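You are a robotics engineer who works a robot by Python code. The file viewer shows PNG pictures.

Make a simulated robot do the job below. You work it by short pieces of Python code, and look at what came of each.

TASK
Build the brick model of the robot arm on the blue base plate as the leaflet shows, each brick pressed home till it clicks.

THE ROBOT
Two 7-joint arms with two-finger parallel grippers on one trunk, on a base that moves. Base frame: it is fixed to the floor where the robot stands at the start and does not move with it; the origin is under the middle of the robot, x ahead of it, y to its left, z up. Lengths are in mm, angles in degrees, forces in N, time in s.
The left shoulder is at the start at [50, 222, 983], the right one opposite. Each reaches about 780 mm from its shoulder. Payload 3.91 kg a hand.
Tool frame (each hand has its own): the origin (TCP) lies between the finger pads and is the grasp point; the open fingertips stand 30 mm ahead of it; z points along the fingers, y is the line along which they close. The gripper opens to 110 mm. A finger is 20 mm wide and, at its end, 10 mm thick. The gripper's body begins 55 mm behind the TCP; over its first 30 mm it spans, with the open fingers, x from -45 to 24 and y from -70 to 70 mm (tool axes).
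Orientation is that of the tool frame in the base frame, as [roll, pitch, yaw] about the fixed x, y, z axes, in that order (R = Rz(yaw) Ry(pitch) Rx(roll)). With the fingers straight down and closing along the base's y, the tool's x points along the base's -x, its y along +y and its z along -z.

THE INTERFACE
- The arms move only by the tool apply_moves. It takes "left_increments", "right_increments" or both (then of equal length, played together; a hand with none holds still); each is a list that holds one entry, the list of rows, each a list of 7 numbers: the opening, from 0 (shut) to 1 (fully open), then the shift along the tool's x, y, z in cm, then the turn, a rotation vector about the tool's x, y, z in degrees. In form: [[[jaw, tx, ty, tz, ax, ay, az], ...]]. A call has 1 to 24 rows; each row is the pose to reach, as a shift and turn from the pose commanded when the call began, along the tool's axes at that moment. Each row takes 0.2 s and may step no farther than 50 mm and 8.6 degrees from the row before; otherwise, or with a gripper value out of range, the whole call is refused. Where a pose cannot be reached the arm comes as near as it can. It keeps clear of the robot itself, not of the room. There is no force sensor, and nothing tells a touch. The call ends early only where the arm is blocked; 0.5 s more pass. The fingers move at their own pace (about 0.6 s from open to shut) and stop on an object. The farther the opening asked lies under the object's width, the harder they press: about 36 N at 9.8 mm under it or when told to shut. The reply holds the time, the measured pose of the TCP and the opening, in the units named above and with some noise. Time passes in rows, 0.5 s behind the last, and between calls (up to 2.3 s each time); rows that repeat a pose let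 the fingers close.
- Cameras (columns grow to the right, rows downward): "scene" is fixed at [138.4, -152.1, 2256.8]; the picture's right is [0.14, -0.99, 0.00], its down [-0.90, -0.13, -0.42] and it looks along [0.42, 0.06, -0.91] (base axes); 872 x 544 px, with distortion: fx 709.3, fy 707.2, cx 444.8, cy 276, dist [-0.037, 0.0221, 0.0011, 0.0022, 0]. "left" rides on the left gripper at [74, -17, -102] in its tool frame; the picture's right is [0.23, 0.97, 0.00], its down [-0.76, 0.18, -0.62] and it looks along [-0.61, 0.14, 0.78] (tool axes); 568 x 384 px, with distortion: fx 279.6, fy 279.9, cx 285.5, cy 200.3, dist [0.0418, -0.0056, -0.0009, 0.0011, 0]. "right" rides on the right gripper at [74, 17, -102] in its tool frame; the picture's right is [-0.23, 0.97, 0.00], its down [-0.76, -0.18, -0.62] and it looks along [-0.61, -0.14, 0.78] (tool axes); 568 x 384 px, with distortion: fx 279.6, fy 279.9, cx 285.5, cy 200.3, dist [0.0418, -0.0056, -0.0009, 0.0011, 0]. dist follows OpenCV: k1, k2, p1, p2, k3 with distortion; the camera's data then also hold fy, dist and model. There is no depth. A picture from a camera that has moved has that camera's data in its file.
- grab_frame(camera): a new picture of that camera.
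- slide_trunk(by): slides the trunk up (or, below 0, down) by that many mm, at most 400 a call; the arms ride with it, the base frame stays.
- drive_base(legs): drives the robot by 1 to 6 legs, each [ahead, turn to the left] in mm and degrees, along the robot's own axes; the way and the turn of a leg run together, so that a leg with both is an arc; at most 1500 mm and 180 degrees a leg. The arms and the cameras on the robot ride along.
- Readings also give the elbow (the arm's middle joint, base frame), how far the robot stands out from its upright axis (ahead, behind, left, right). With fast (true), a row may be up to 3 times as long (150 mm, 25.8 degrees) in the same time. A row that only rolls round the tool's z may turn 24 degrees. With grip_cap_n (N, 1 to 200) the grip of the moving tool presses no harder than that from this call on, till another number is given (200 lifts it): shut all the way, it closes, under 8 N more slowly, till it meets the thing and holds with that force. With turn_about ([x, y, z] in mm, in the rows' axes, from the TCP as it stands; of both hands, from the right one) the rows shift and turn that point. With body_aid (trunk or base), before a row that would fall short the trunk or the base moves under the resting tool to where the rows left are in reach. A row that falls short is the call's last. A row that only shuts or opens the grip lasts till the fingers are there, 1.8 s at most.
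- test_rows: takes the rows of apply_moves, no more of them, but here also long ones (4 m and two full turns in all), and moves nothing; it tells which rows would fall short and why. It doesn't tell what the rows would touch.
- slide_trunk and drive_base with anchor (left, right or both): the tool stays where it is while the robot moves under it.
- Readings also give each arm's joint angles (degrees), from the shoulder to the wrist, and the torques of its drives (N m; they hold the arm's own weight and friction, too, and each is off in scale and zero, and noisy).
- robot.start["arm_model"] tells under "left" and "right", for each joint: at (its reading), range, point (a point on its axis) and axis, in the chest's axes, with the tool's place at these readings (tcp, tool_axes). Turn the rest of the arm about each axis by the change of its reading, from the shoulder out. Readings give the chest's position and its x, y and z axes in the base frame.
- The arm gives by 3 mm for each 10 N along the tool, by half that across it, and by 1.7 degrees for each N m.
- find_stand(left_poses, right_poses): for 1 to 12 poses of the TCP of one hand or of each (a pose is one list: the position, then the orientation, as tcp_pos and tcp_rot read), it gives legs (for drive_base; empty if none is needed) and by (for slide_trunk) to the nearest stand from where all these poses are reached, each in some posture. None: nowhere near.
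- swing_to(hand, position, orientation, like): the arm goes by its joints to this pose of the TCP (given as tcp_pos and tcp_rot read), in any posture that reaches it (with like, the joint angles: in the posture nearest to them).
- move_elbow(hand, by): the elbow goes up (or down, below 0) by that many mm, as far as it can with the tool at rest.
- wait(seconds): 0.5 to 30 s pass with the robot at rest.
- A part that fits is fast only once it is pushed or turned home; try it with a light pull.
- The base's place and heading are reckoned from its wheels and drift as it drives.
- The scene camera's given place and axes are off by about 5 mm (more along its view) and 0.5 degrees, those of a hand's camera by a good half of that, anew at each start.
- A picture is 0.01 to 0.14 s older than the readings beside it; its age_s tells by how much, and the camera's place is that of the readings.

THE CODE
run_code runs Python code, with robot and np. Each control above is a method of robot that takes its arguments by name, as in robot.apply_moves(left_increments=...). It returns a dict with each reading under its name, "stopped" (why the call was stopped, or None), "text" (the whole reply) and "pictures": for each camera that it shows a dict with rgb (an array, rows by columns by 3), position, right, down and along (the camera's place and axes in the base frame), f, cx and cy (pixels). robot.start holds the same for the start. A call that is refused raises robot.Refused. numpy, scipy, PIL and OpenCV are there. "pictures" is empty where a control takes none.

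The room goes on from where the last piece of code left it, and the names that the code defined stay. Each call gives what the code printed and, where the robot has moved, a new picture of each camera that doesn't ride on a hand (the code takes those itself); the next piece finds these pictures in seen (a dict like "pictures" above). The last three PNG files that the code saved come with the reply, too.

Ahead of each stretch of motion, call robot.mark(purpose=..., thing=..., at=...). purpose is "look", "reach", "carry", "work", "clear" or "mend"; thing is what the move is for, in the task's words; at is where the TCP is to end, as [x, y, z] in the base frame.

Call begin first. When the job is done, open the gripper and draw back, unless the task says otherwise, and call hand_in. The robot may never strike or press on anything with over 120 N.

Request:
begin()

```text
The code runs in /workdir/runs/start0.
time_s: 0.0
left_tcp_pos: [391.5, 260.8, 1006.0]
left_tcp_rot: [180.0, 0.0, -179.9]
left_grip_width: 110.1
left_joint angles: [115.3, 54.4, -81.4, 100.6, -68.4, 115.2, -127.7]
left_joint torques: [11.04, -3.03, 4.78, -1.53, -0.02, 0.02, 0.07]
left_elbow: [219.5, 451.2, 1066.6]
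right_tcp_pos: [392.8, -92.5, 1035.4]
right_tcp_rot: [-180.0, -0.1, -180.0]
right_grip_width: 110.0
right_joint angles: [112.8, 25.6, -73.0, 90.8, -66.8, 115.2, -106.4]
right_joint torques: [11.88, 0.24, 4.07, -1.29, -0.01, 0.05, 0.08]
right_elbow: [302.1, -333.1, 1096.4]
trunk travel left (down, up): [-225.0, 257.0]
robot x, y, heading: [0.3, -1.1, 0.1]
stands out: [440.0, 293.0, 518.0, 402.0]
chest position: [0.5, -0.5, 982.5]
chest axes: [[1.0, 0.0, 0.0], [0.0, 1.0, 0.0], [0.0, 0.0, 1.0]]
at 0 s; pictures: scene
```

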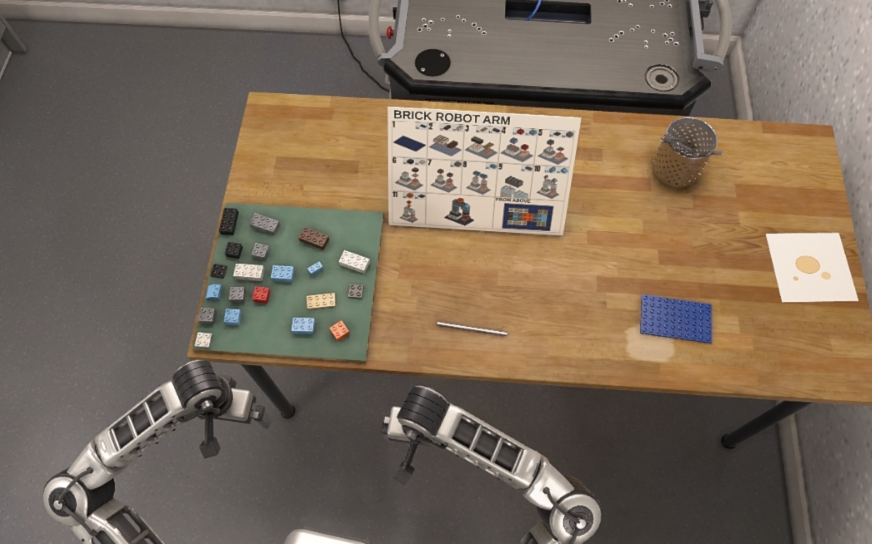

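```python
from PIL import Image
import cv2
print(robot.start.keys())
print({k:v for k,v in robot.start.items() if k not in('pictures',)})
s=robot.start['pictures']['scene']
print({k:v for k,v in s.items() if k!='rgb'})
im=Image.fromarray(s['rgb'])
im.crop((380,95,590,245)).resize((1470,1050),Image.LANCZOS).save('leaf.png')
L=robot.grab_frame(camera='left');R=robot.grab_frame(camera='right')
print(L['text'])
Image.fromarray(L['pictures']['left']['rgb']).save('l.png')
Image.fromarray(R['pictures']['right']['rgb']).save('r.png')
```

```text
dict_keys(['stopped', 'text', 'time_s', 'left_tcp_pos', 'left_tcp_rot', 'left_grip_width', 'left_joint angles', 'left_joint torques', 'left_elbow', 'right_tcp_pos', 'right_tcp_rot', 'right_grip_width', 'right_joint angles', 'right_joint torques', 'right_elbow', 'trunk travel left (down, up)', 'robot x, y, heading', 'stands out', 'chest position', 'chest axes', 'pictures', 'arm_model'])
{'stopped': None, 'text': 'time_s: 0.0\nleft_tcp_pos: [391.5, 260.8, 1006.0]\nleft_tcp_rot: [180.0, 0.0, -179.9]\nleft_grip_width: 110.1\nleft_joint angles: [115.3, 54.4, -81.4, 100.6, -68.4, 115.2, -127.7]\nleft_joint torques: [11.04, -3.03, 4.78, -1.53, -0.02, 0.02, 0.07]\nleft_elbow: [219.5, 451.2, 1066.6]\nright_tcp_pos: [392.8, -92.5, 1035.4]\nright_tcp_rot: [-180.0, -0.1, -180.0]\nright_grip_width: 110.0\nright_joint angles: [112.8, 25.6, -73.0, 90.8, -66.8, 115.2, -106.4]\nright_joint torques: [11.88, 0.24, 4.07, -1.29, -0.01, 0.05, 0.08]\nright_elbow: [302.1, -333.1, 1096.4]\ntrunk travel left (down, up): [-225.0, 257.0]\nrobot x, y, heading: [0.3, -1.1, 0.1]\nstands out: [440.0, 293.0, 518.0, 402.0]\nchest position: [0.5, -0.5, 982.5]\nchest axes: [[1.0, 0.0, 0.0], [0.0, 1.0, 0.0], [0.0, 0.0, 1.0]]', 'time_s': 0.0, 'left_tcp_pos': [391.5, 260.8,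 1006.0], 'left_tcp_rot': [180.0, 0.0, -179.9], 'left_grip_width': 110.1, 'left_joint angles': [115.3, 54.4, -81.4, 100.6, -68.4, 115.2, -127.7], 'left_joint torques': [11.04, -3.03, 4.78, -1.53, -0.02, 0.02, 0.07], 'left_elbow': [219.5, 451.2, 1066.6], 'right_tcp_pos': [392.8, -92.5, 1035.4], 'right_tcp_rot': [-180.0, -0.1, -180.0], 'right_grip_width': 110.0, 'right_joint angles': [112.8, 25.6, -73.0, 90.8, -66.8, 115.2, -106.4], 'right_joint torques': [11.88, 0.24, 4.07, -1.29, -0.01, 0.05, 0.08], 'right_elbow': [302.1, -333.1, 1096.4], 'trunk travel left (down, up)': [-225.0, 257.0], 'robot x, y, heading': [0.3, -1.1, 0.1], 'stands out': [440.0, 293.0, 518.0, 402.0], 'chest position': [0.5, -0.5, 982.5], 'chest axes': [[1.0, 0.0, 0.0], [0.0, 1.0, 0.0], [0.0, 0.0, 1.0]], 'arm_model': {'left': {'at': [115.31, 54.37, -81.37, 100.61, -68.42, 115.16, -127.66], 'range': [[-66.0, 170.0], [-23.0, 147.0], [-147.0, 147.0], [2.0, 144.0], [-164.0, 164.0], [-115.0, 115.0], [-172.0, 172.0]], 'point': [[50.0, 157.8, 0.0], [50.0, 222.2, 0.0], [97.0, 294.8, 22.2], [220.0, 452.6, 83.7], [283.8, 400.5, 129.6], [392.3, 260.3, 212.8], [392.3, 260.3, 157.8]], 'axis': [[0.0, -1.0, 0.0], [-0.4276, 0.0, 0.904], [-0.5266, -0.8128, -0.2491], [0.533, -0.0874, -0.8416], [-0.554, 0.7157, -0.4252], [0.7908, 0.6121, 0.0001], [-0.0001, 0.0, 1.0]], 'slides': [False, False, False, False, False, False, False], 'tcp': [392.3, 260.3, 22.8], 'tool_axes': [[-1.0, -0.0015, -0.0001], [-0.0015, 1.0, 0.0], [0.0001, 0.0, -1.0]]}, 'right': {'at': [112.83, 25.64, -72.98, 90.83, -66.85, 115.16, -106.39], 'range': [[-66.0, 170.0], [-23.0, 147.0], [-147.0, 147.0], [2.0, 144.0], [-164.0, 164.0], [-115.0, 115.0], [-172.0, 172.0]], 'point': [[50.0, -157.8, 0.0], [50.0, -222.2, 0.0], [124.2, -260.9, 31.2], [302.6, -333.8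, 112.7], [342.9, -262.2, 159.0], [393.0, -92.1, 242.3], [393.0, -92.1, 187.3]], 'axis': [[0.0, -1.0, 0.0], [0.388, 0.0, -0.9217], [0.8309, -0.4327, 0.3498], [-0.4877, -0.2638, 0.8322], [0.2558, 0.8682, 0.4252], [-0.9592, 0.2826, -0.0001], [0.0001, 0.0, -1.0]], 'slides': [False, False, False, False, False, False, False], 'tcp': [393.0, -92.1, 52.3], 'tool_axes': [[-1.0, 0.0005, -0.0001], [0.0005, 1.0, 0.0], [0.0001, 0.0, -1.0]]}}}
{'position': array([ 138.4, -152.1, 2256.8]), 'right': array([ 0.1413, -0.99  ,  0.    ]), 'down': array([-0.8966, -0.128 , -0.4239]), 'along': array([ 0.4196,  0.0599, -0.9057]), 'f': 709.3, 'cx': 444.8, 'cy': 276.0, 'fy': 707.2, 'dist': array([-0.037 ,  0.0221,  0.0011,  0.0022,  0.    ]), 'model': 'radial', 'age_s': 0.039}
taken
at 0 s; pictures: leaf.png, l.png, r.png
```

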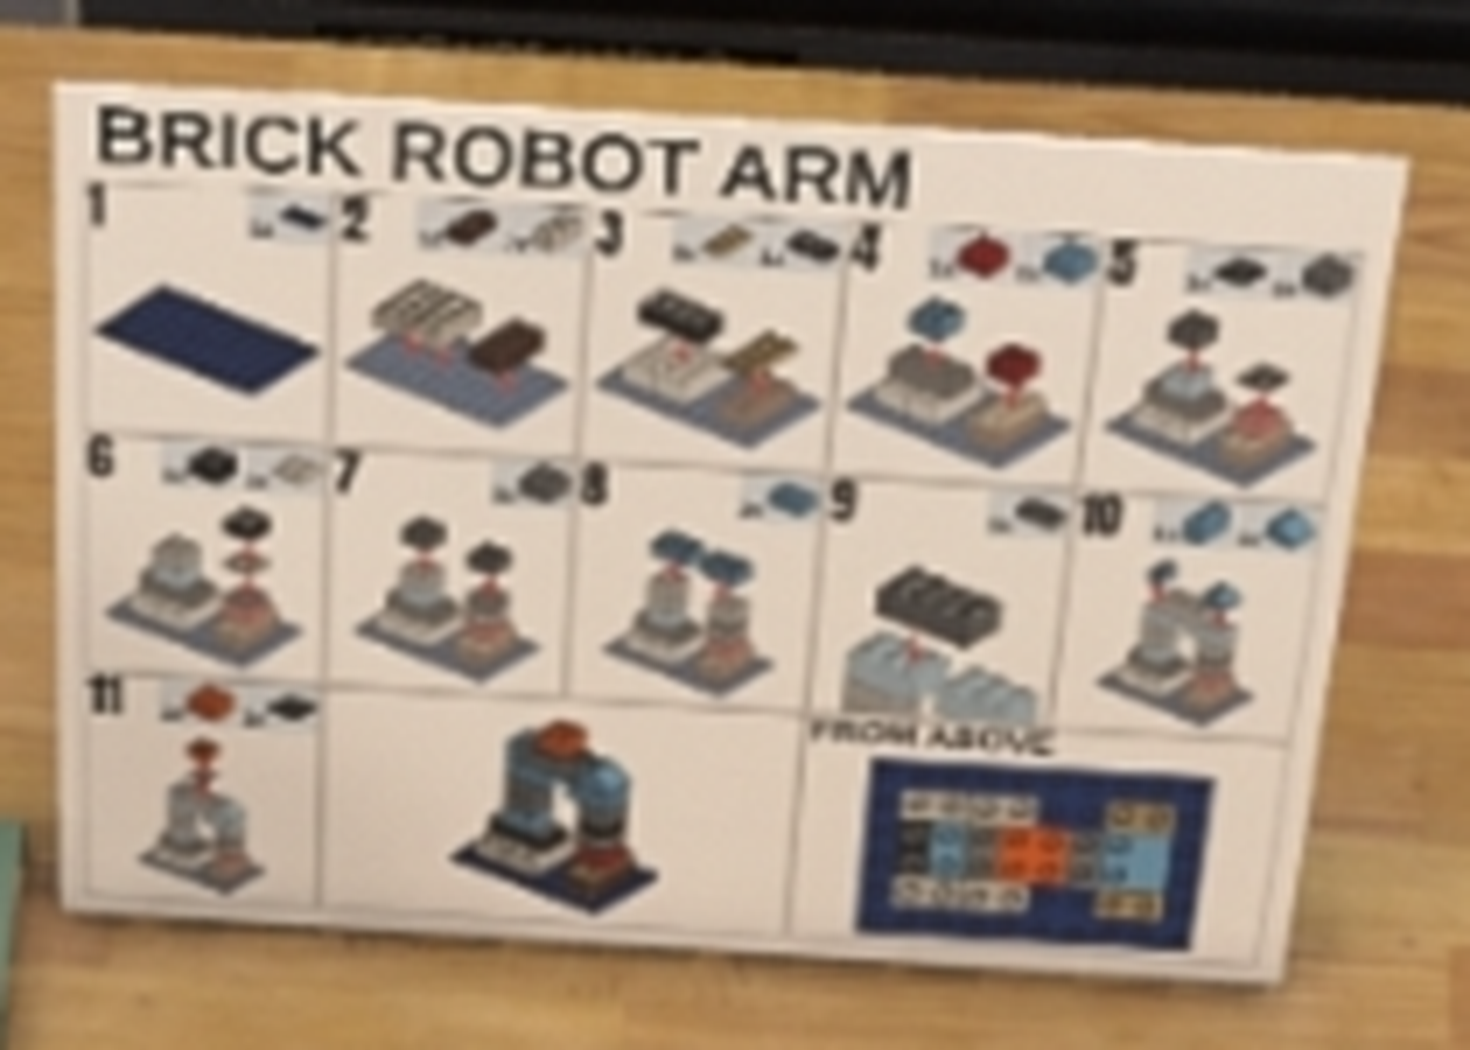

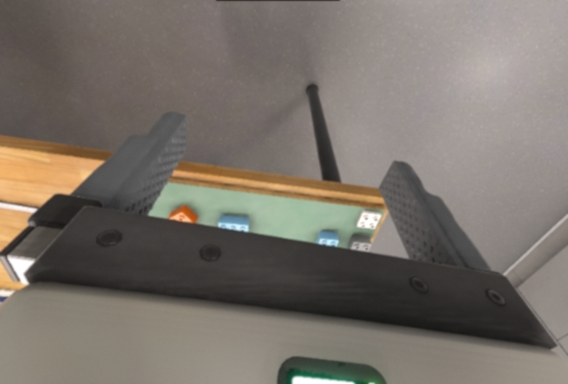

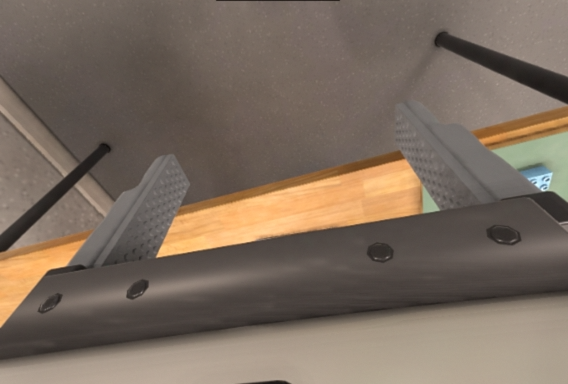

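```python
def avg(cam,n=8):
    ps=[robot.grab_frame(camera=cam)['pictures'][cam] for i in range(n)]
    p=dict(ps[-1]); p['rgb']=np.mean([q['rgb'].astype(float) for q in ps],0)
    for k in('position','right','down','along'): p[k]=np.mean([q[k] for q in ps],0)
    return p
def crop(p,box,sc,fn):
    a=p['rgb'] if isinstance(p,dict) else p
    x0,y0,x1,y1=box
    b=cv2.resize(a[y0:y1,x0:x1].astype(np.float32),None,fx=sc,fy=sc,interpolation=cv2.INTER_CUBIC)
    Image.fromarray(np.clip(b,0,255).astype(np.uint8)).save(fn)
S0=avg('scene',16)
crop(S0,(185,195,395,370),6,'mat.png')
crop(S0,(620,280,730,360),10,'plate.png')
crop(S0,(380,100,590,245),7,'leaf.png')
L0=avg('left',4);R0=avg('right',4)
print({k:v for k,v in L0.items() if k!='rgb'})
```

```text
{'position': array([ 319.1,  241.7, 1108.7]), 'right': array([-2.284e-01,  9.735e-01,  1.000e-04]), 'down': array([0.7616, 0.1787, 0.6229]), 'along': array([ 0.6064,  0.1424, -0.7823]), 'f': 279.6, 'cx': 285.5, 'cy': 200.3, 'fy': 279.9, 'dist': array([ 0.0418, -0.0056, -0.0009,  0.0011,  0.    ]), 'model': 'radial', 'age_s': 0.025}
at 0 s; pictures: mat.png, plate.png, leaf.png
```

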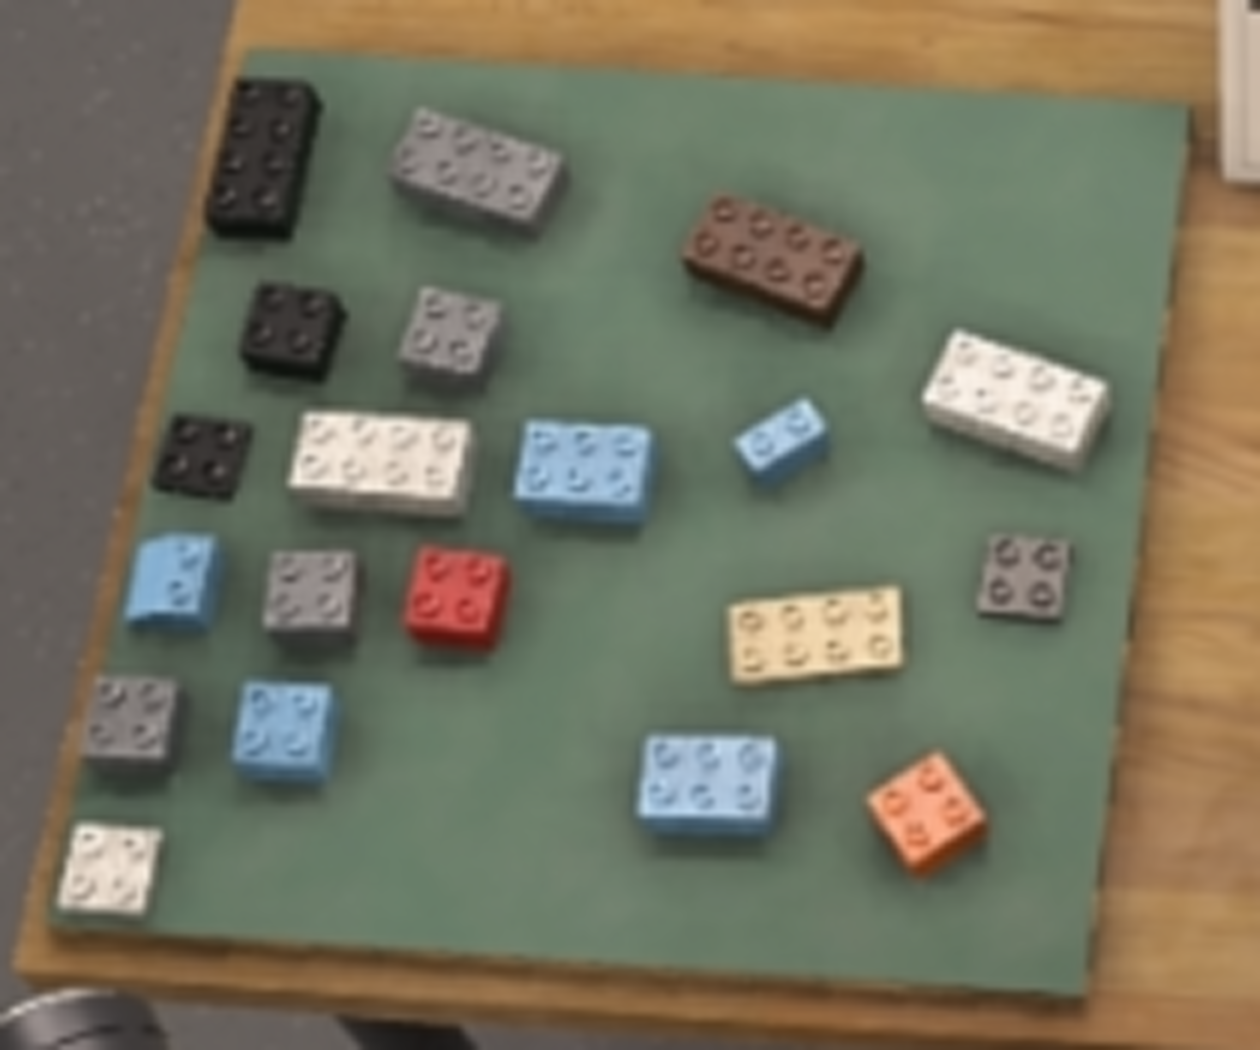

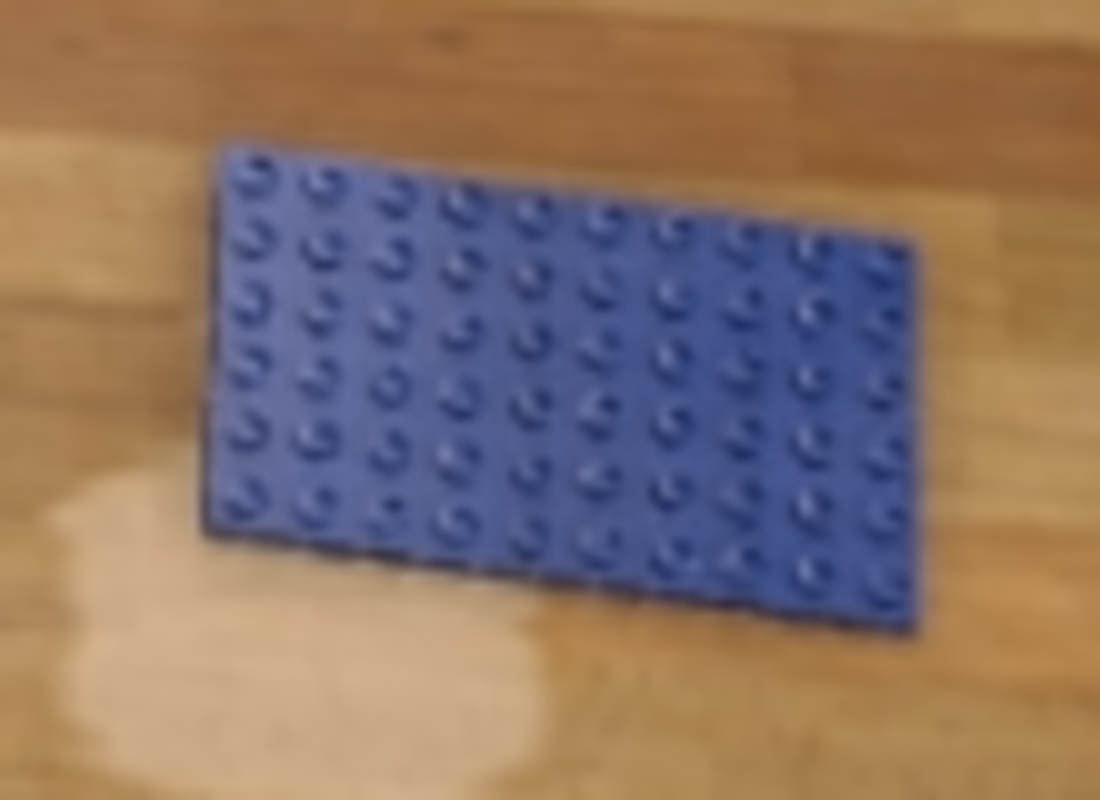

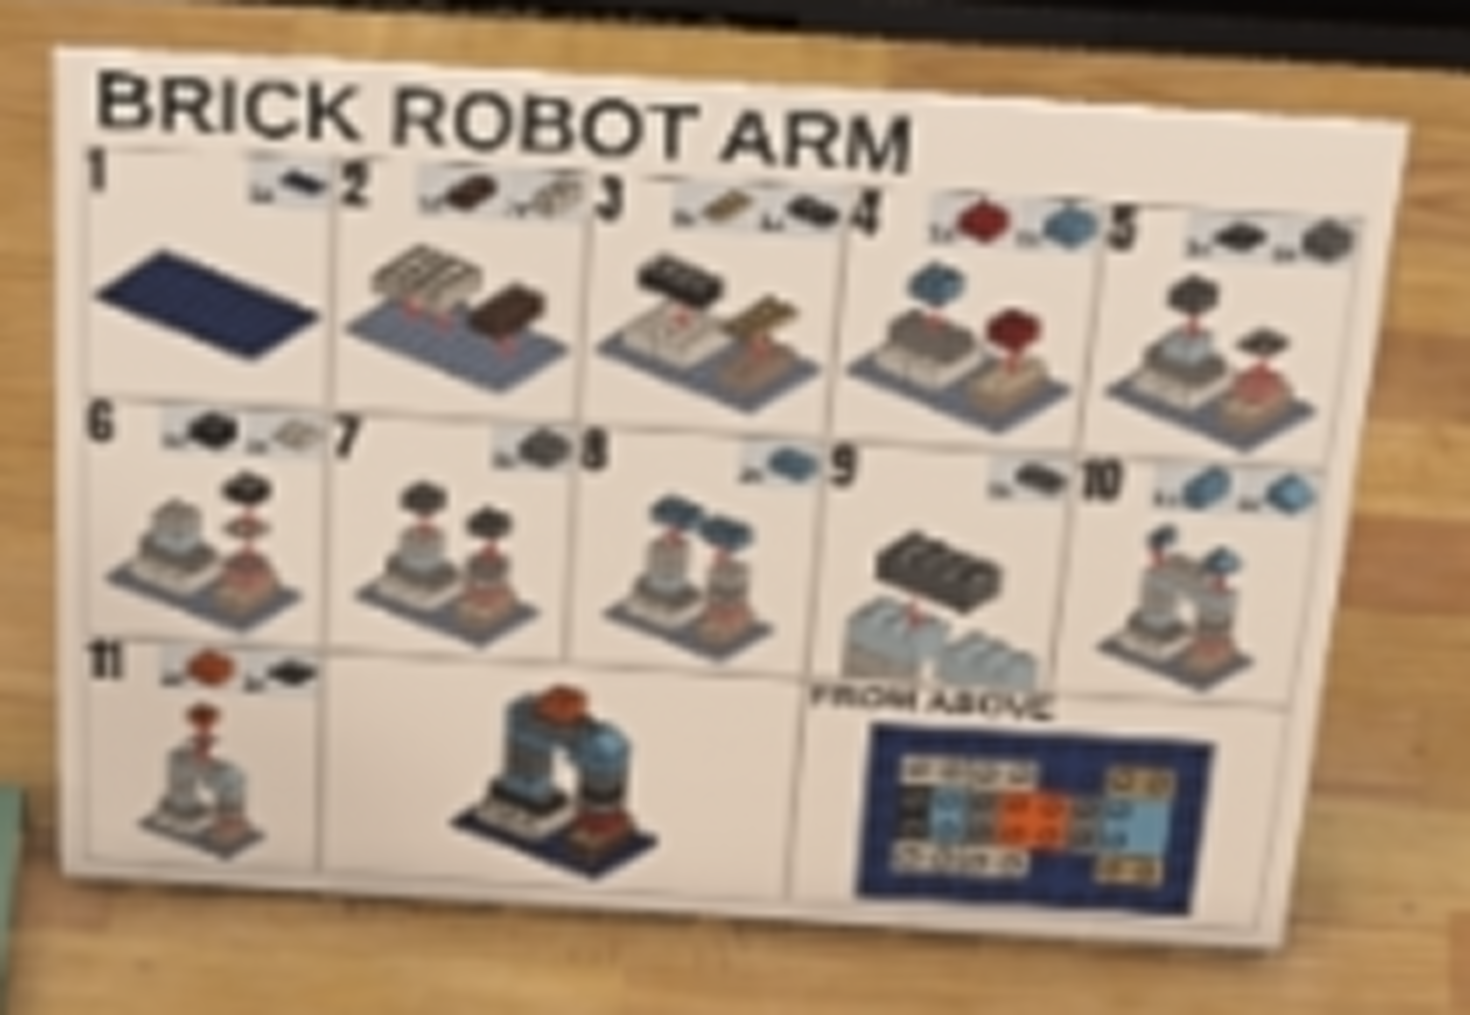

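```python
from scipy.spatial.transform import Rotation as Rot
from scipy.optimize import least_squares
np.set_printoptions(precision=2,suppress=True,linewidth=150)
def K(p): return np.array([[p['f'],0,p['cx']],[0,p['fy'],p['cy']],[0,0,1.]])
def Rc(p):
    M=np.array([p['right'],p['down'],p['along']]).T
    u,s,vt=np.linalg.svd(M); return u@vt
def ray(p,uv):
    x=cv2.undistortPoints(np.array(uv,float).reshape(-1,1,2),K(p),np.array(p['dist'])).reshape(-1,2)
    d=np.c_[x,np.ones(len(x))]@Rc(p).T
    return d/np.linalg.norm(d,axis=1)[:,None]
def onz(p,uv,z):
    d=ray(p,uv); o=np.array(p['position'])
    return (o+d*((z-o[2])/d[:,2])[:,None]).squeeze()
def proj(p,X):
    X=np.array(X,float).reshape(-1,3); c=(X-p['position'])@Rc(p)
    x=c[:,0]/c[:,2];y=c[:,1]/c[:,2];r2=x*x+y*y;k1,k2,p1,p2,k3=p['dist']
    f=1+k1*r2+k2*r2*r2+k3*r2**3
    xd=x*f+2*p1*x*y+p2*(r2+2*x*x); yd=y*f+p1*(r2+2*y*y)+2*p2*x*y
    return np.c_[p['f']*xd+p['cx'],p['fy']*yd+p['cy']]
def tri(obs):
    A=np.zeros((3,3));b=np.zeros(3)
    for p,uv in obs:
        d=ray(p,uv)[0];M=np.eye(3)-np.outer(d,d);A+=M;b+=M@p['position']
    X=np.linalg.solve(A,b)
    return X,[proj(p,X)[0]-uv for p,uv in obs]
def sp(x,y,box=(185,195),sc=6): return np.array([box[0]+(x+.5)/sc-.5,box[1]+(y+.5)/sc-.5])
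print(tri([(S0,sp(110,868)),(L0,(369,219.5))]))
print(tri([(S0,sp(285,722)),(L0,(328,239))]))
crop(L0,(150,170,400,270),6,'l.png')
for z in (730,750,770):
    c=onz(S0,[sp(x,y,(620,280),10) for x,y in [(255,175),(882,268),(880,590),(245,500)]],z)
    print(z,c,np.linalg.norm(c[1]-c[0])/9,np.linalg.norm(c[2]-c[1])/5)
```

```text
(array([603.18, 461.45, 751.99]), [array([ 2.46, -0.26]), array([3.26, 0.25])])
(array([669.97, 411.17, 749.05]), [array([2.84, 0.39]), array([3.35, 1.06])])
730 [[ 858.17 -523.94  730.  ]
 [ 855.08 -670.    730.  ]
 [ 774.03 -668.41  730.  ]
 [ 775.69 -523.52  730.  ]] 16.23302639458894 16.21345056210399
750 [[ 848.74 -519.07  750.  ]
 [ 845.69 -663.22  750.  ]
 [ 765.7  -661.64  750.  ]
 [ 767.34 -518.65  750.  ]] 16.02038523144264 16.00106582851607
770 [[ 839.31 -514.2   770.  ]
 [ 836.3  -656.43  770.  ]
 [ 757.38 -654.88  770.  ]
 [ 758.99 -513.79  770.  ]] 15.807744068296339 15.788681094928146
at 0 s; pictures: l.png
```

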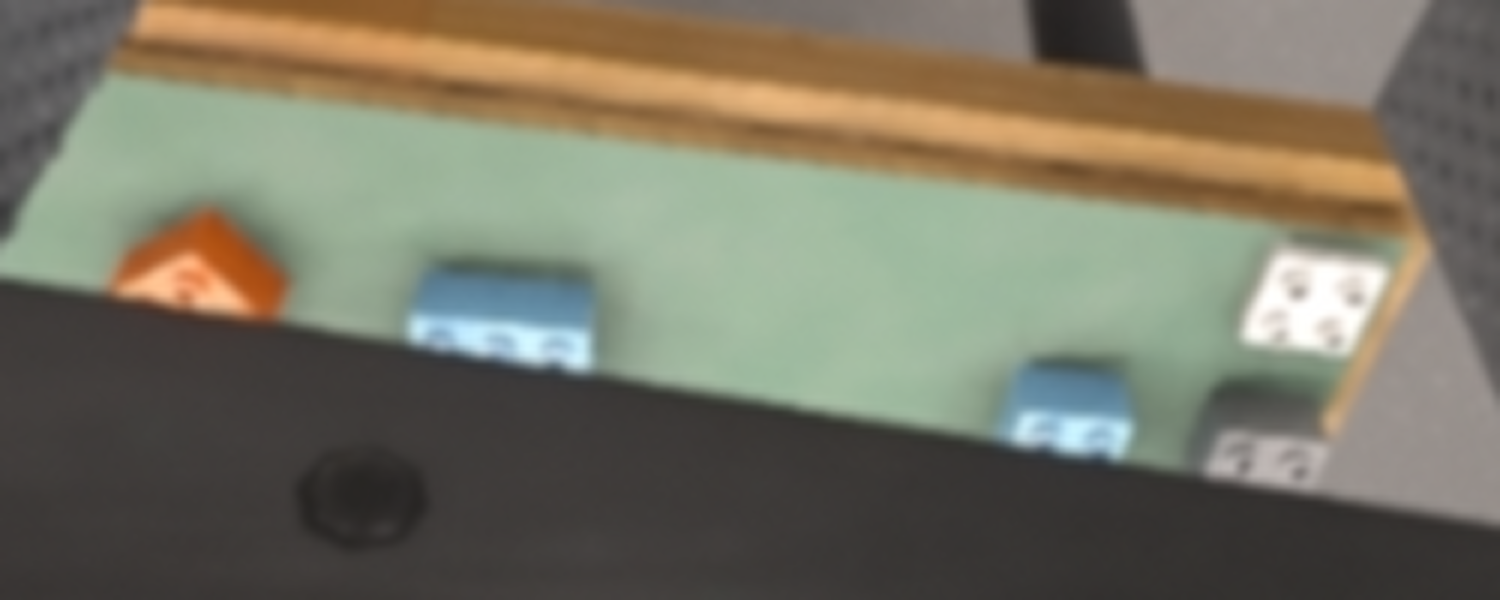

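```python
ZT=745
for n,uv in dict(tFL=(188,357),tBL=(248,92),tBR=(832,125),tFR=(871,402),pen1=(437,324),pen2=(507,333),cup=(680,175),leafL=(388,225),leafR=(563,235),paper=(812,267)).items():
    print(n,onz(S0,uv,ZT))
parts=dict(black24=(262,150),grey24=(478,165),brown24=(772,250),whiteA=(1015,388),whiteB=(380,453),black22=(290,320),greyA=(450,328),greyB=(310,588),greyC=(130,715),blackP=(203,453),blue23A=(583,462),blue23B=(707,775),blue12=(780,432),slope=(172,575),red=(455,590),tanP=(815,633),dgreyP=(1026,574),blue22=(283,722),orange=(925,807),whiteP=(110,868))
P0={}
for n,uv in parts.items():
    P0[n]=onz(S0,sp(*uv),ZT+(9 if n.endswith('P') else 22)); print(n,P0[n])
# leaflet pose
def leafres(v):
    R=Rot.from_rotvec(v[:3]).as_matrix();W,H=v[5],v[6]
    o=np.array([v[3],v[4],ZT+2])
    c=np.array([[0,W/2,0],[0,-W/2,0],[H,-W/2,0],[H,W/2,0]])@R.T+o
    uv=np.array([sp(x,y,(380,100),7) for x,y in [(62,875),(1283,948),(1410,125),(52,45)]])
    return np.r_[(proj(S0,c)-uv).ravel(),(c[0,2]-c[1,2])]
r=least_squares(leafres,[0,-.8,0,1000,-100,420,297]);print(r.x,np.degrees(r.x[:3]),r.fun)
```

```text
tFL [557.97 491.22 745.  ]
tBL [1308.73  552.45  745.  ]
tBR [1420.74 -999.91  745.  ]
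tFR [  668.86 -1017.45   745.  ]
pen1 [716.31 -51.62 745.  ]
pen2 [ 717.09 -211.92  745.  ]
cup [1203.42 -600.89  745.  ]
leafL [955.59 104.47 745.  ]
leafR [ 988.1  -319.67  745.  ]
paper [ 986.38 -913.74  745.  ]
black24 [904.47 487.38 767.  ]
grey24 [909.87 398.65 767.  ]
brown24 [888.36 272.34 767.  ]
whiteA [841.58 164.29 767.  ]
whiteB [778.89 404.51 767.  ]
black22 [830.79 455.24 767.  ]
greyA [836.22 391.16 767.  ]
greyB [719.   416.43 767.  ]
greyC [658.01 470.61 767.  ]
blackP [774.62 478.88 754.  ]
blue23A [786.27 324.79 767.  ]
blue23B [665.43 247.36 767.  ]
blue12 [809.81 251.46 767.  ]
slope [716.76 470.92 767.  ]
red [726.1  360.69 767.  ]
tanP [733.27 222.77 754.  ]
dgreyP [769.21 147.08 754.  ]
blue22 [663.53 411.91 767.  ]
orange [664.5  163.45 767.  ]
whiteP [601.15 466.01 754.  ]
[   0.04   -1.06    0.06  971.38 -107.79  423.56  303.96] [  2.15 -60.55   3.68] [-0.02 -0.2  -0.04  0.19  0.04 -0.21  0.02  0.22  0.01]
at 0 s; pictures: none, as the robot has not moved
```

```python
g=robot.grab_frame(camera='left');print(g.keys())
print([m for m in dir(robot) if not m.startswith('_')])
for n,uv in dict(legL=(289,413),legR=(729,441),wallR=(795,440),wallR2=(815,540)).items(): print(n,onz(S0,uv,0))
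print('legL top',onz(S0,(247,368),400),onz(S0,(247,368),500),onz(S0,(247,368),600))
print(tri([(S0,(289,414)),(L0,(311,88))]),tri([(S0,(289,414)),(R0,(440,38))]),tri([(S0,(727,443)),(R0,(106,147))]))
AM=robot.start['arm_model']
def fk(q,side='left'):
    m=AM[side];R=np.eye(3);t=np.zeros(3);pts=[]
    for i in range(7):
        a=np.array(m['axis'][i]);a=a/np.linalg.norm(a);p=np.array(m['point'][i])
        pts.append(R@p+t)
        Ri=Rot.from_rotvec(a*np.radians(q[i]-m['at'][i])).as_matrix()
        t=R@(p-Ri@p)+t;R=R@Ri
    return R@np.array(m['tcp'])+t,R@np.array(m['tool_axes']).T,pts
def Rdown(yaw):  # yaw 0: start attitude
    return Rot.from_euler('z',yaw,degrees=True).as_matrix()@np.diag([-1.,1,-1])
def ik(p,R,q0,side='left',ez=None):
    rg=np.array(AM[side]['range'])
    def f(q):
        a,B,pts=fk(q,side)
        r=np.r_[a-p,200*Rot.from_matrix(B@R.T).as_rotvec(),0.002*(q-q0)]
        if ez is not None: r=np.r_[r,0.05*(pts[3][2]-ez)]
        return r
    r=least_squares(f,np.clip(q0,rg[:,0]+.1,rg[:,1]-.1),bounds=(rg[:,0],rg[:,1]))
    return r.x,np.linalg.norm(r.fun[:6])
q0=np.array(AM['left']['at'])
for p in [(380,470),(300,470),(100,640),(-100,640),(-200,600),(-200,400),(0,400)]:
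    for yaw in (-90,0,90,180):
        q,e=ik(np.array([*p,-260.]),Rdown(yaw),q0,ez=0)
        print(p,yaw,q.round(),round(e,1),fk(q)[2][3].round())
```

```text
dict_keys(['stopped', 'text', 'taken', 'pictures'])
['Refused', 'start']
legL [627.68 426.77   0.  ]
legR [ 736.82 -978.77    0.  ]
wallR [  769.23 -1188.28     0.  ]
wallR2 [  470.49 -1229.33     0.  ]
legL top [646.49 467.42 400.  ] [619.12 434.06 500.  ] [591.76 400.69 600.  ]
(array([602.  , 401.09,  89.51]), [array([0.39, 1.1 ]), array([0.25, 1.07])]) (array([ 645.97,  452.05, -101.31]), [array([-0.04,  0.09]), array([-0.03,  0.1 ])]) (array([ 712.69, -957.35,   43.17]), [array([0.28, 1.79]), array([0.9 , 1.14])])
(380, 470) -90 [ 110.   68. -147.  121. -138.   66. -172.] 168.9 [170. 494.  25.]
(380, 470) 0 [  98.   83. -112.   97.  -91.   76. -167.] 0.0 [104. 516.  -0.]
(380, 470) 90 [  98.   83. -112.   97.  -91.   76.  -77.] 0.0 [104. 516.  -0.]
(380, 470) 180 [  98.   83. -112.   97.  -91.   76.   13.] 0.0 [104. 516.  -0.]
(300, 470) -90 [ 108.   73. -147.  133. -137.   80. -172.] 169.5 [149. 503.  15.]
(300, 470) 0 [  84.   99.  -98.  112.  -95.   76. -166.] 0.0 [ 24. 519.  -0.]
(300, 470) 90 [ 84.  99. -98. 112. -95.  76. -76.] 0.0 [ 24. 519.  -0.]
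(300, 470) 180 [ 84.  99. -98. 112. -95.  76.  14.] 0.0 [ 24. 519.  -0.]
(100, 640) -90 [ -30.  131.  -70.   93. -164.  -34. -172.] 36.3 [145. 460. 153.]
(100, 640) 0 [ -66.  138.  -74.   95. -108.  -58. -129.] 0.1 [241. 437.  79.]
(100, 640) 90 [  88.  129. -103.   95.  -90.   76. -124.] 0.0 [-120.  467.   -0.]
(100, 640) 180 [  88.  129. -103.   95.  -90.   76.  -34.] 0.0 [-120.  467.   -0.]
(-100, 640) -90 [ -20.  120.  -95.   88. -164.  -35. -172.] 108.8 [ 93. 491. 122.]
(-100, 640) 0 [ -66.  111.  -89.   88. -100.  -68. -154.] 0.0 [133. 506.  37.]
(-100, 640) 90 [  72.  147. -112.   88.  -71.   60. -157.] 0.5 [-180.  400.   67.]
(-100, 640) 180 [  72.  147. -112.   88.  -71.   60.  -67.] 0.5 [-180.  400.   67.]
(-200, 600) -90 [ -13.  114. -110.   89. -164.  -29. -172.] 145.7 [ 66. 502. 103.]
(-200, 600) 0 [ -66.   97.  -97.   85.  -95.  -74. -167.] 0.0 [ 66. 520.  10.]
(-200, 600) 90 [  57.  147. -127.   87.  -52.   45. -172.] 24.2 [-159.  398.  121.]
(-200, 600) 180 [  55.  147. -132.   85.  -36.   43.  -99.] 0.5 [-154.  397.  129.]
(-200, 400) -90 [ -38.  116.  -81.  141. -164.   28. -172.] 162.0 [121. 499.  85.]
(-200, 400) 0 [  28.  147. -147.  126. -164.  -13. -151.] 29.5 [-78. 393. 208.]
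(-200, 400) 90 [ -66.   94.  -98.  123.  -83.  -76. -120.] 0.0 [ 52. 520.   4.]
(-200, 400) 180 [-66.  94. -98. 123. -83. -76. -30.] 0.0 [ 52. 520.   4.]
(0, 400) -90 [ -25.  140.  -71.  144. -164.    4. -172.] 72.6 [146. 430. 191.]
(0, 400) 0 [  16.  142. -111.  144. -115.    3. -172.] 16.2 [-20. 418. 213.]
(0, 400) 90 [  30.  147. -115.  144.  -97.   15. -103.] 16.1 [-76. 400. 204.]
(0, 400) 180 [  30.  147. -115.  144.  -97.   15.  -13.] 16.2 [-76. 400. 204.]
at 0 s; pictures: none, as the robot has not moved
```

```python
robot.mark(purpose='look',thing='leaflet',at=[579,-455,1006])
r=robot.drive_base(legs=[[200,0],[135,-85.8]])
print(r['text'])
```

```text
time_s: 5.3
left_tcp_pos: [575.9, -459.3, 1005.5]
left_tcp_rot: [-179.9, 0.0, 93.3]
left_grip_width: 110.1
left_joint angles: [115.2, 54.3, -81.3, 100.6, -68.5, 115.1, -127.6]
left_joint torques: [10.97, -2.62, 4.85, -1.25, -0.05, -0.03, 0.06]
left_elbow: [756.6, -276.2, 1068.0]
right_tcp_pos: [224.4, -479.1, 1036.1]
right_tcp_rot: [180.0, -0.1, 93.2]
right_grip_width: 110.0
right_joint angles: [112.8, 25.6, -73.0, 90.8, -66.9, 115.2, -106.4]
right_joint torques: [11.71, -0.25, 3.54, -1.21, -0.02, -0.08, 0.07]
right_elbow: [-20.1, -404.8, 1094.6]
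trunk travel left (down, up): [-225.0, 257.0]
robot x, y, heading: [294.3, -81.9, -86.7]
stands out: [440.0, 293.0, 518.0, 402.0]
chest position: [294.4, -81.8, 984.1]
chest axes: [[0.0563, -0.9984, -0.0001], [0.9984, 0.0563, 0.0], [0.0, -0.0001, 1.0]]
at 5 s; pictures: scene
```

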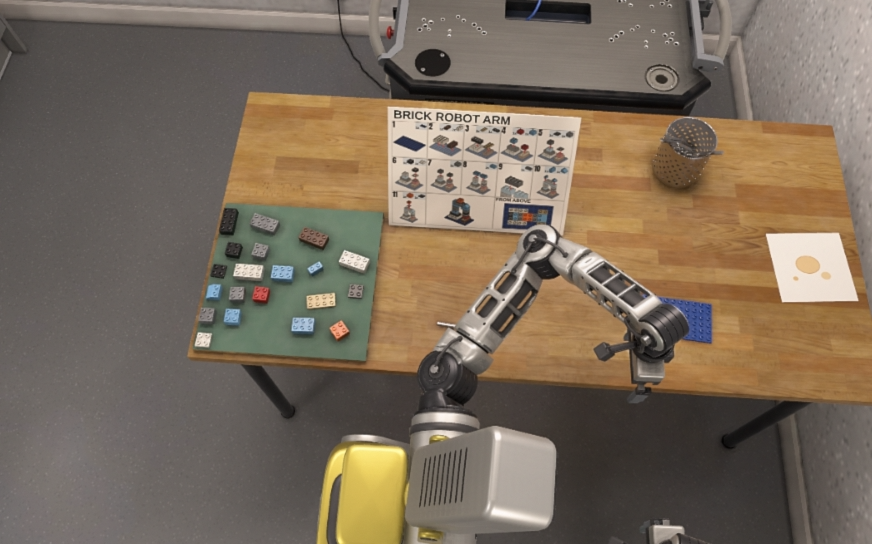

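```python
from scipy.spatial.transform import Slerp
def Rz(a): return Rot.from_euler('z',a,degrees=True).as_matrix()
def rpy(R): return Rot.from_matrix(R).as_euler('xyz',degrees=True)
def frpy(a): return Rot.from_euler('xyz',a,degrees=True).as_matrix()
ST=dict(p=np.array([392.3,260.3,1005.8]),R=Rdown(0.09),jaw=1.0,poses=[r['robot x, y, heading']],last=r)
def RP(): return np.mean(ST['poses'],0)
def cmd():
    x,y,h=RP(); return Rz(h)@ST['p']+[x,y,0],Rz(h)@ST['R']
def setcmd(p,R):
    x,y,h=RP(); ST['p']=Rz(h).T@(np.array(p)-[x,y,0]); ST['R']=Rz(h).T@R
def rows_of(poses):
    p0,R0=cmd()
    return [[float(np.clip(j,0,1)),*map(float,R0.T@(np.array(p)-p0)/10),*map(float,np.degrees(Rot.from_matrix(R0.T@R).as_rotvec()))] for p,R,j in poses]
def play(poses,**kw):
    out=None
    for i in range(0,len(poses),24):
        ch=poses[i:i+24]
        out=robot.apply_moves(left_increments=[rows_of(ch)],**kw)
        setcmd(ch[-1][0],ch[-1][1]);ST['jaw']=ch[-1][2];ST['last']=out
        p,R=cmd(); ST['poses'].append(out['robot x, y, heading'])
        e=np.array(out['left_tcp_pos'])-p
        er=np.degrees(Rot.from_matrix(frpy(out['left_tcp_rot'])@R.T).as_rotvec())
        print('t',out['time_s'],'tcp',out['left_tcp_pos'],'err',e,'rot err',er,'w',out['left_grip_width'],'q',out['left_joint angles'],'stopped',out['stopped'])
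        if out['stopped'] : print(out['text']); raise RuntimeError('stopped')
    return out
def test(poses):
    t=robot.test_rows(left_increments=[rows_of(poses)]); print(t['text']); return t
def path(wps,jaw=None,step=42,ang=8.0,blend=30,start=None,jaw_from=0.0,ease=True):
    """smooth path from the commanded pose through waypoints [(p,R)], corners rounded"""
    p0,R0=cmd() if start is None else start
    ps=[np.array(p0,float)]+[np.array(w[0],float) for w in wps];Rs=[R0]+[w[1] for w in wps]
    P=[];Q=[]
    for i in range(len(ps)-1):
        a=np.degrees(Rot.from_matrix(Rs[i].T@Rs[i+1]).magnitude())
        n=max(2,int(max(np.linalg.norm(ps[i+1]-ps[i]),a*step/ang)))
        s=np.linspace(0,1,n,endpoint=False)
        P.append(ps[i]+s[:,None]*(ps[i+1]-ps[i]));Q.append(Slerp([0,1],Rot.from_matrix([Rs[i],Rs[i+1]]))(s).as_quat())
    P=np.vstack(P+[ps[-1][None]]);Q=np.vstack(Q+[Rot.from_matrix(Rs[-1]).as_quat()[None]])
    for i in range(1,len(Q)):
        if Q[i]@Q[i-1]<0:Q[i]=-Q[i]
    N=len(P)
    n=max(1,int(np.ceil((N-1)/step)))
    if ease and n>=2:
        w=np.r_[0.5,np.ones(max(0,int(np.ceil((N-1)/step-1)))),0.5]
    else: w=np.ones(n)
    idx=np.round(np.cumsum(w)/w.sum()*(N-1)).astype(int)
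    out=[];j0=ST['jaw'];j1=j0 if jaw is None else jaw
    for i in idx:
        b=min(blend,i,N-1-i)
        q=Q[i-b:i+b+1].mean(0)
        out.append((P[i-b:i+b+1].mean(0),Rot.from_quat(q).as_matrix(),j1 if i/(N-1)>=jaw_from else j0))
    return out
def drive(legs):
    o=robot.drive_base(legs=legs);ST['poses']=[o['robot x, y, heading']];ST['last']=o
    print('t',o['time_s'],'base',o['robot x, y, heading'],'tcp',o['left_tcp_pos'],'stopped',o['stopped'])
    if o['stopped']: print(o['text']); raise RuntimeError('stopped')
    return o
print(cmd()[0],rpy(cmd()[1]))
Lx=avg('left',10)
p,R=cmd(); print(R.T@(Lx['position']-p)); print((R.T@Rc(Lx)).T.round(4).tolist())
TC_t=np.array([74.,-17,-102]); TC_R=Rdown(0.09).T@Rc(L0); print(TC_R.T.round(4).tolist())
LR=Rot.from_rotvec([0.04,-1.06,0.06]).as_matrix();Lo=np.array([971.4,-107.8,747])
def camfor(p,R):
    c=dict(L0);M=R@TC_R;c.update(position=p+R@TC_t,right=M[:,0],down=M[:,1],along=M[:,2]);return c
def lookpose(yl,hl,d,tilt):
    # camera axis: leaflet's inward normal, pitched down by tilt; picture upside down
    n=-LR[:,2];up=LR[:,0];left=LR[:,1]
    a=np.cos(np.radians(tilt))*n-np.sin(np.radians(tilt))*up
    dn=np.cross(a,left); 
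    M=np.array([left,dn,a]).T
    C=Lo+LR@[hl,yl,0]-n*d
    R=M@TC_R.T; return C-R@TC_t,R
for yl in(-100,100):
    p,R=lookpose(yl,220,215,0)
    c=camfor(p,R)
    print(p,rpy(R),R[:,2],c['position'])
    print(proj(c,[Lo+LR@[h,y,0] for h in(10,260) for y in(-200,0,200)]).round().tolist())
    print('tips',[(LR.T@(p+R@[0,y,30]-Lo)).round() for y in(-65,65)],'body',[(LR.T@(p+R@[-45,y,-55]-Lo)).round() for y in(-70,70)])
```

```text
[ 576.75 -458.57 1005.8 ] [180.     0.    93.39]
[  72.39  -18.6  -101.7 ]
[[0.2268, 0.9739, -0.0003], [-0.7614, 0.1771, -0.6237], [-0.6074, 0.1417, 0.7817]]
[[0.2269, 0.9739, -0.0001], [-0.7619, 0.1775, -0.6229], [-0.6066, 0.1414, 0.7823]]
[1006.98 -206.76  977.9 ] [174.47  21.57 169.72] [ 0.38  0.03 -0.93] [ 898.36 -214.24 1043.58]
[[150.0, -85.0], [422.0, -85.0], [707.0, -95.0], [154.0, 253.0], [417.0, 253.0], [701.0, 255.0]]
tips [array([ 186., -164.,   74.]), array([209., -37.,  55.])] body [array([ 272., -179.,  114.]), array([297., -42.,  94.])]
[993.26  -7.23 978.7 ] [174.47  21.57 169.72] [ 0.38  0.03 -0.93] [ 884.63  -14.71 1044.37]
[[-132.0, -94.0], [150.0, -85.0], [422.0, -85.0], [-126.0, 255.0], [154.0, 253.0], [417.0, 253.0]]
tips [array([186.,  36.,  74.]), array([209., 163.,  55.])] body [array([272.,  21., 114.]), array([297., 158.,  94.])]
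at 5 s; pictures: none, as the robot has not moved
```

```python
pB,RB=lookpose(-85,262,225,0);pA,RA=lookpose(25,160,225,0)
print(pB,pA)
ps=path([(np.array([820,-330,1030.]),RB),(pB,RB)])
print(len(ps));t=test(ps);print({k:v for k,v in t.items() if k!='text'})
t=test([(pB,RB,1),(pA,RA,1)])
t=test([(np.array([800,-560,960.]),Rdown(90),1),(np.array([800,-560,780.]),Rdown(90),1)])
```

```text
[1017.72 -191.15 1019.5 ] [960.45 -84.47 930.92]
17
left hand would fall short: row 7, 8, 9, 10, 11, 12, 13, 14, 15, 16, 17 (row 7: joint 1, 6 at its end (1 is at the shoulder); short by 15.0 mm and 4.0 degrees; another posture of the arm reaches the last pose; with body_aid the robot looks for a place from which the rows are in reach)
{'stopped': None, 'left hand would fall short': 'row 7, 8, 9, 10, 11, 12, 13, 14, 15, 16, 17 (row 7: joint 1, 6 at its end (1 is at the shoulder); short by 15.0 mm and 4.0 degrees; another posture of the arm reaches the last pose; with body_aid the robot looks for a place from which the rows are in reach)', 'pictures': {}}
left hand would fall short: row 1, 2 (row 1: joint 1, 6 at its end (1 is at the shoulder); short by 354.0 mm and 55.0 degrees; another posture of the arm reaches the last pose; with body_aid the robot looks for a place from which the rows are in reach)
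every row is in reach
at 5 s; pictures: scene
```

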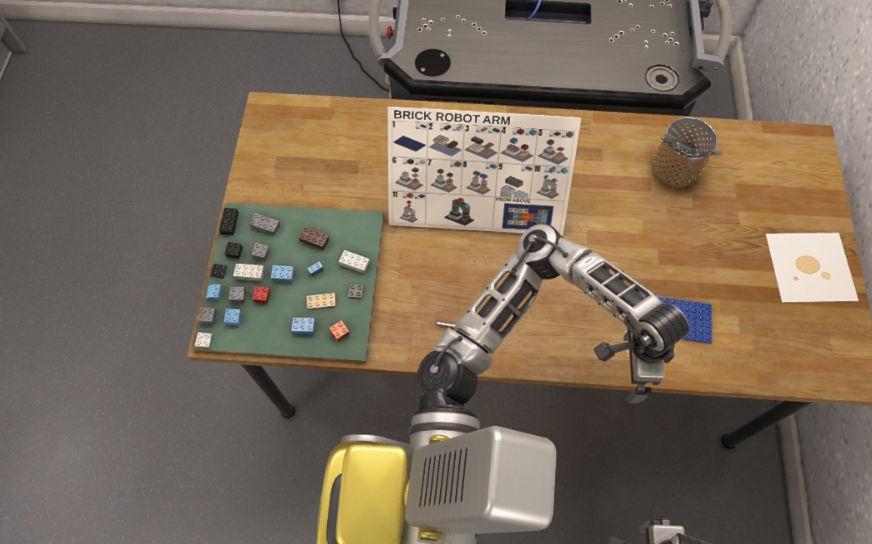

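```python
def rel(x,y,z,yaw):
    a,b,h=RP(); return (Rz(h)@np.array([x,y,z],float)+[a,b,0],Rz(h)@Rdown(yaw),1)
for up in(100,150,200,250):
    d=np.array([0,0,up])
    print('--',up)
    seq=[(np.array([820,-330,1030.])-d,RB,1),(pB-d,RB,1),(pA-d,RA,1),rel(100,540,900-up,130),rel(50,600,900-up,165),rel(50,600,780-up,165),rel(50,600,900-up,165),rel(380,480,950-up,180),rel(380,480,780-up,180),rel(380,480,950-up,180),rel(0,400,900-up,180),rel(0,400,780-up,180)]
    t=test(seq)
```

```text
-- 100
left hand would fall short: row 1, 2, 3, 4, 5, 6, 7, 8, 11, 12 (row 1: joint 1, 6 at its end (1 is at the shoulder); short by 96.0 mm and 27.0 degrees; the last pose is in reach with the trunk moved by 50.0 mm; with body_aid the robot looks for a place from which the rows are in reach)
-- 150
left hand would fall short: row 1, 2, 3, 4, 5, 6, 7, 8, 11, 12 (row 1: joint 1, 3, 6 at its end (1 is at the shoulder); short by 91.0 mm and 24.0 degrees; another posture of the arm reaches the last pose; with body_aid the robot looks for a place from which the rows are in reach)
-- 200
left hand would fall short: row 11, 12 (row 11: joint 4 at its end (1 is at the shoulder); short by 95.0 mm and 0.0 degrees; another posture of the arm reaches the last pose; with body_aid the robot looks for a place from which the rows are in reach)
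-- 250
left hand would fall short: row 12 (row 12: joint 3, 5 at its end (1 is at the shoulder); short by 48.0 mm and 0.0 degrees; another posture of the arm reaches the last pose; with body_aid the robot looks for a place from which the rows are in reach)
at 5 s; pictures: scene
```

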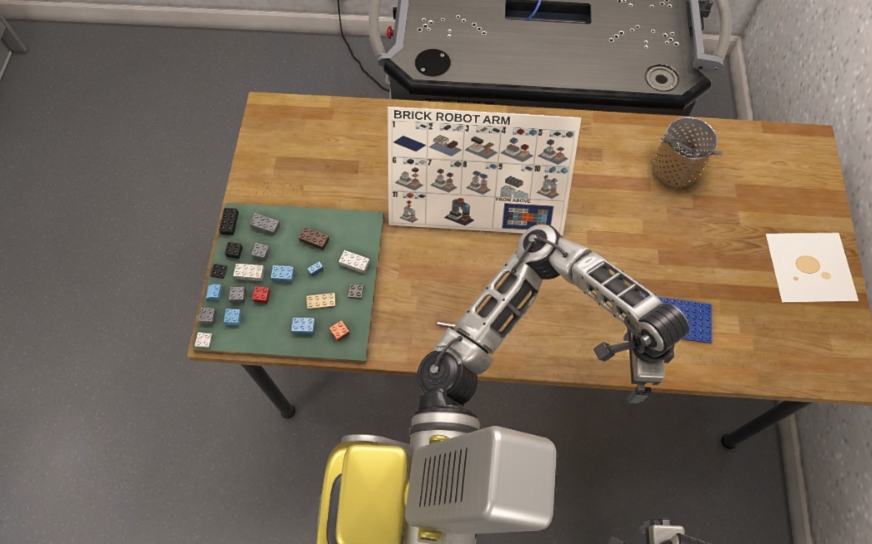

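```python
robot.mark(purpose='look',thing='leaflet',at=[1018,-191,1020])
r=robot.slide_trunk(by=200,anchor='left');print(r['text']);ST['poses'].append(r['robot x, y, heading'])
print(cmd()[0])
ps=path([(np.array([820,-330,1030.]),RB),(pB,RB)])
t=test(ps+[(pA,RA,1)])
```

```text
time_s: 8.8
left_tcp_pos: [575.2, -459.0, 1004.8]
left_tcp_rot: [-179.9, 0.0, 93.3]
left_grip_width: 110.1
left_joint angles: [94.3, 62.8, -92.7, 115.9, -87.8, 90.2, -126.9]
left_joint torques: [10.89, -0.79, 5.66, -0.13, 0.09, 0.11, 0.08]
left_elbow: [781.4, -257.8, 1193.8]
right_tcp_pos: [224.1, -478.7, 1235.8]
right_tcp_rot: [180.0, -0.1, 93.2]
right_grip_width: 110.0
right_joint angles: [112.7, 25.6, -72.9, 90.8, -67.0, 115.2, -106.4]
right_joint torques: [12.32, 0.47, 4.16, -1.5, 0.05, 0.04, 0.09]
right_elbow: [-19.0, -405.5, 1296.0]
trunk travel left (down, up): [-425.0, 57.0]
robot x, y, heading: [294.3, -82.0, -86.7]
stands out: [440.0, 293.0, 541.0, 401.0]
chest position: [293.3, -82.8, 1183.2]
chest axes: [[0.0561, -0.9984, 0.0], [0.9984, 0.0561, 0.0], [0.0, 0.0, 1.0]]
[ 576.75 -458.62 1005.8 ]
every row is in reach
at 9 s; pictures: scene
```

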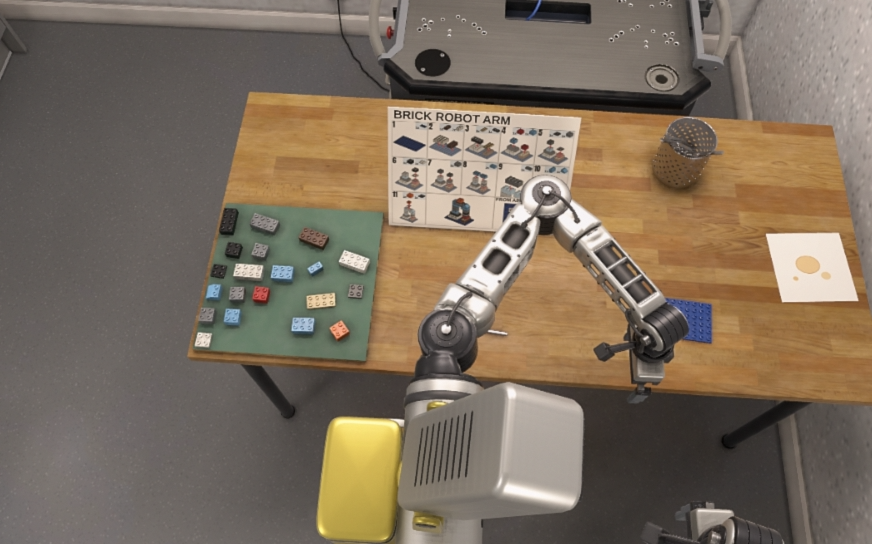

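```python
setcmd([575.5,-459.0,1005.3],cmd()[1])
ps=path([(np.array([820,-330,1030.]),RB),(pB,RB)],blend=80)
o=play(ps);print(o['left_elbow'])
LB=avg('left',12)
crop(LB['rgb'][::-1,::-1],(0,130,568,384),3,'l.png')
```

```text
t 12.7 tcp [1017.0, -192.8, 1018.7] err [-0.72 -1.65 -0.8 ] rot err [-0.11  0.09 -0.37] w 110.1 q [98.1, 121.6, -90.5, 92.1, -113.2, 85.7, -132.8] stopped None
[774.0, 33.9, 1167.3]
at 13 s; pictures: scene, l.png
```

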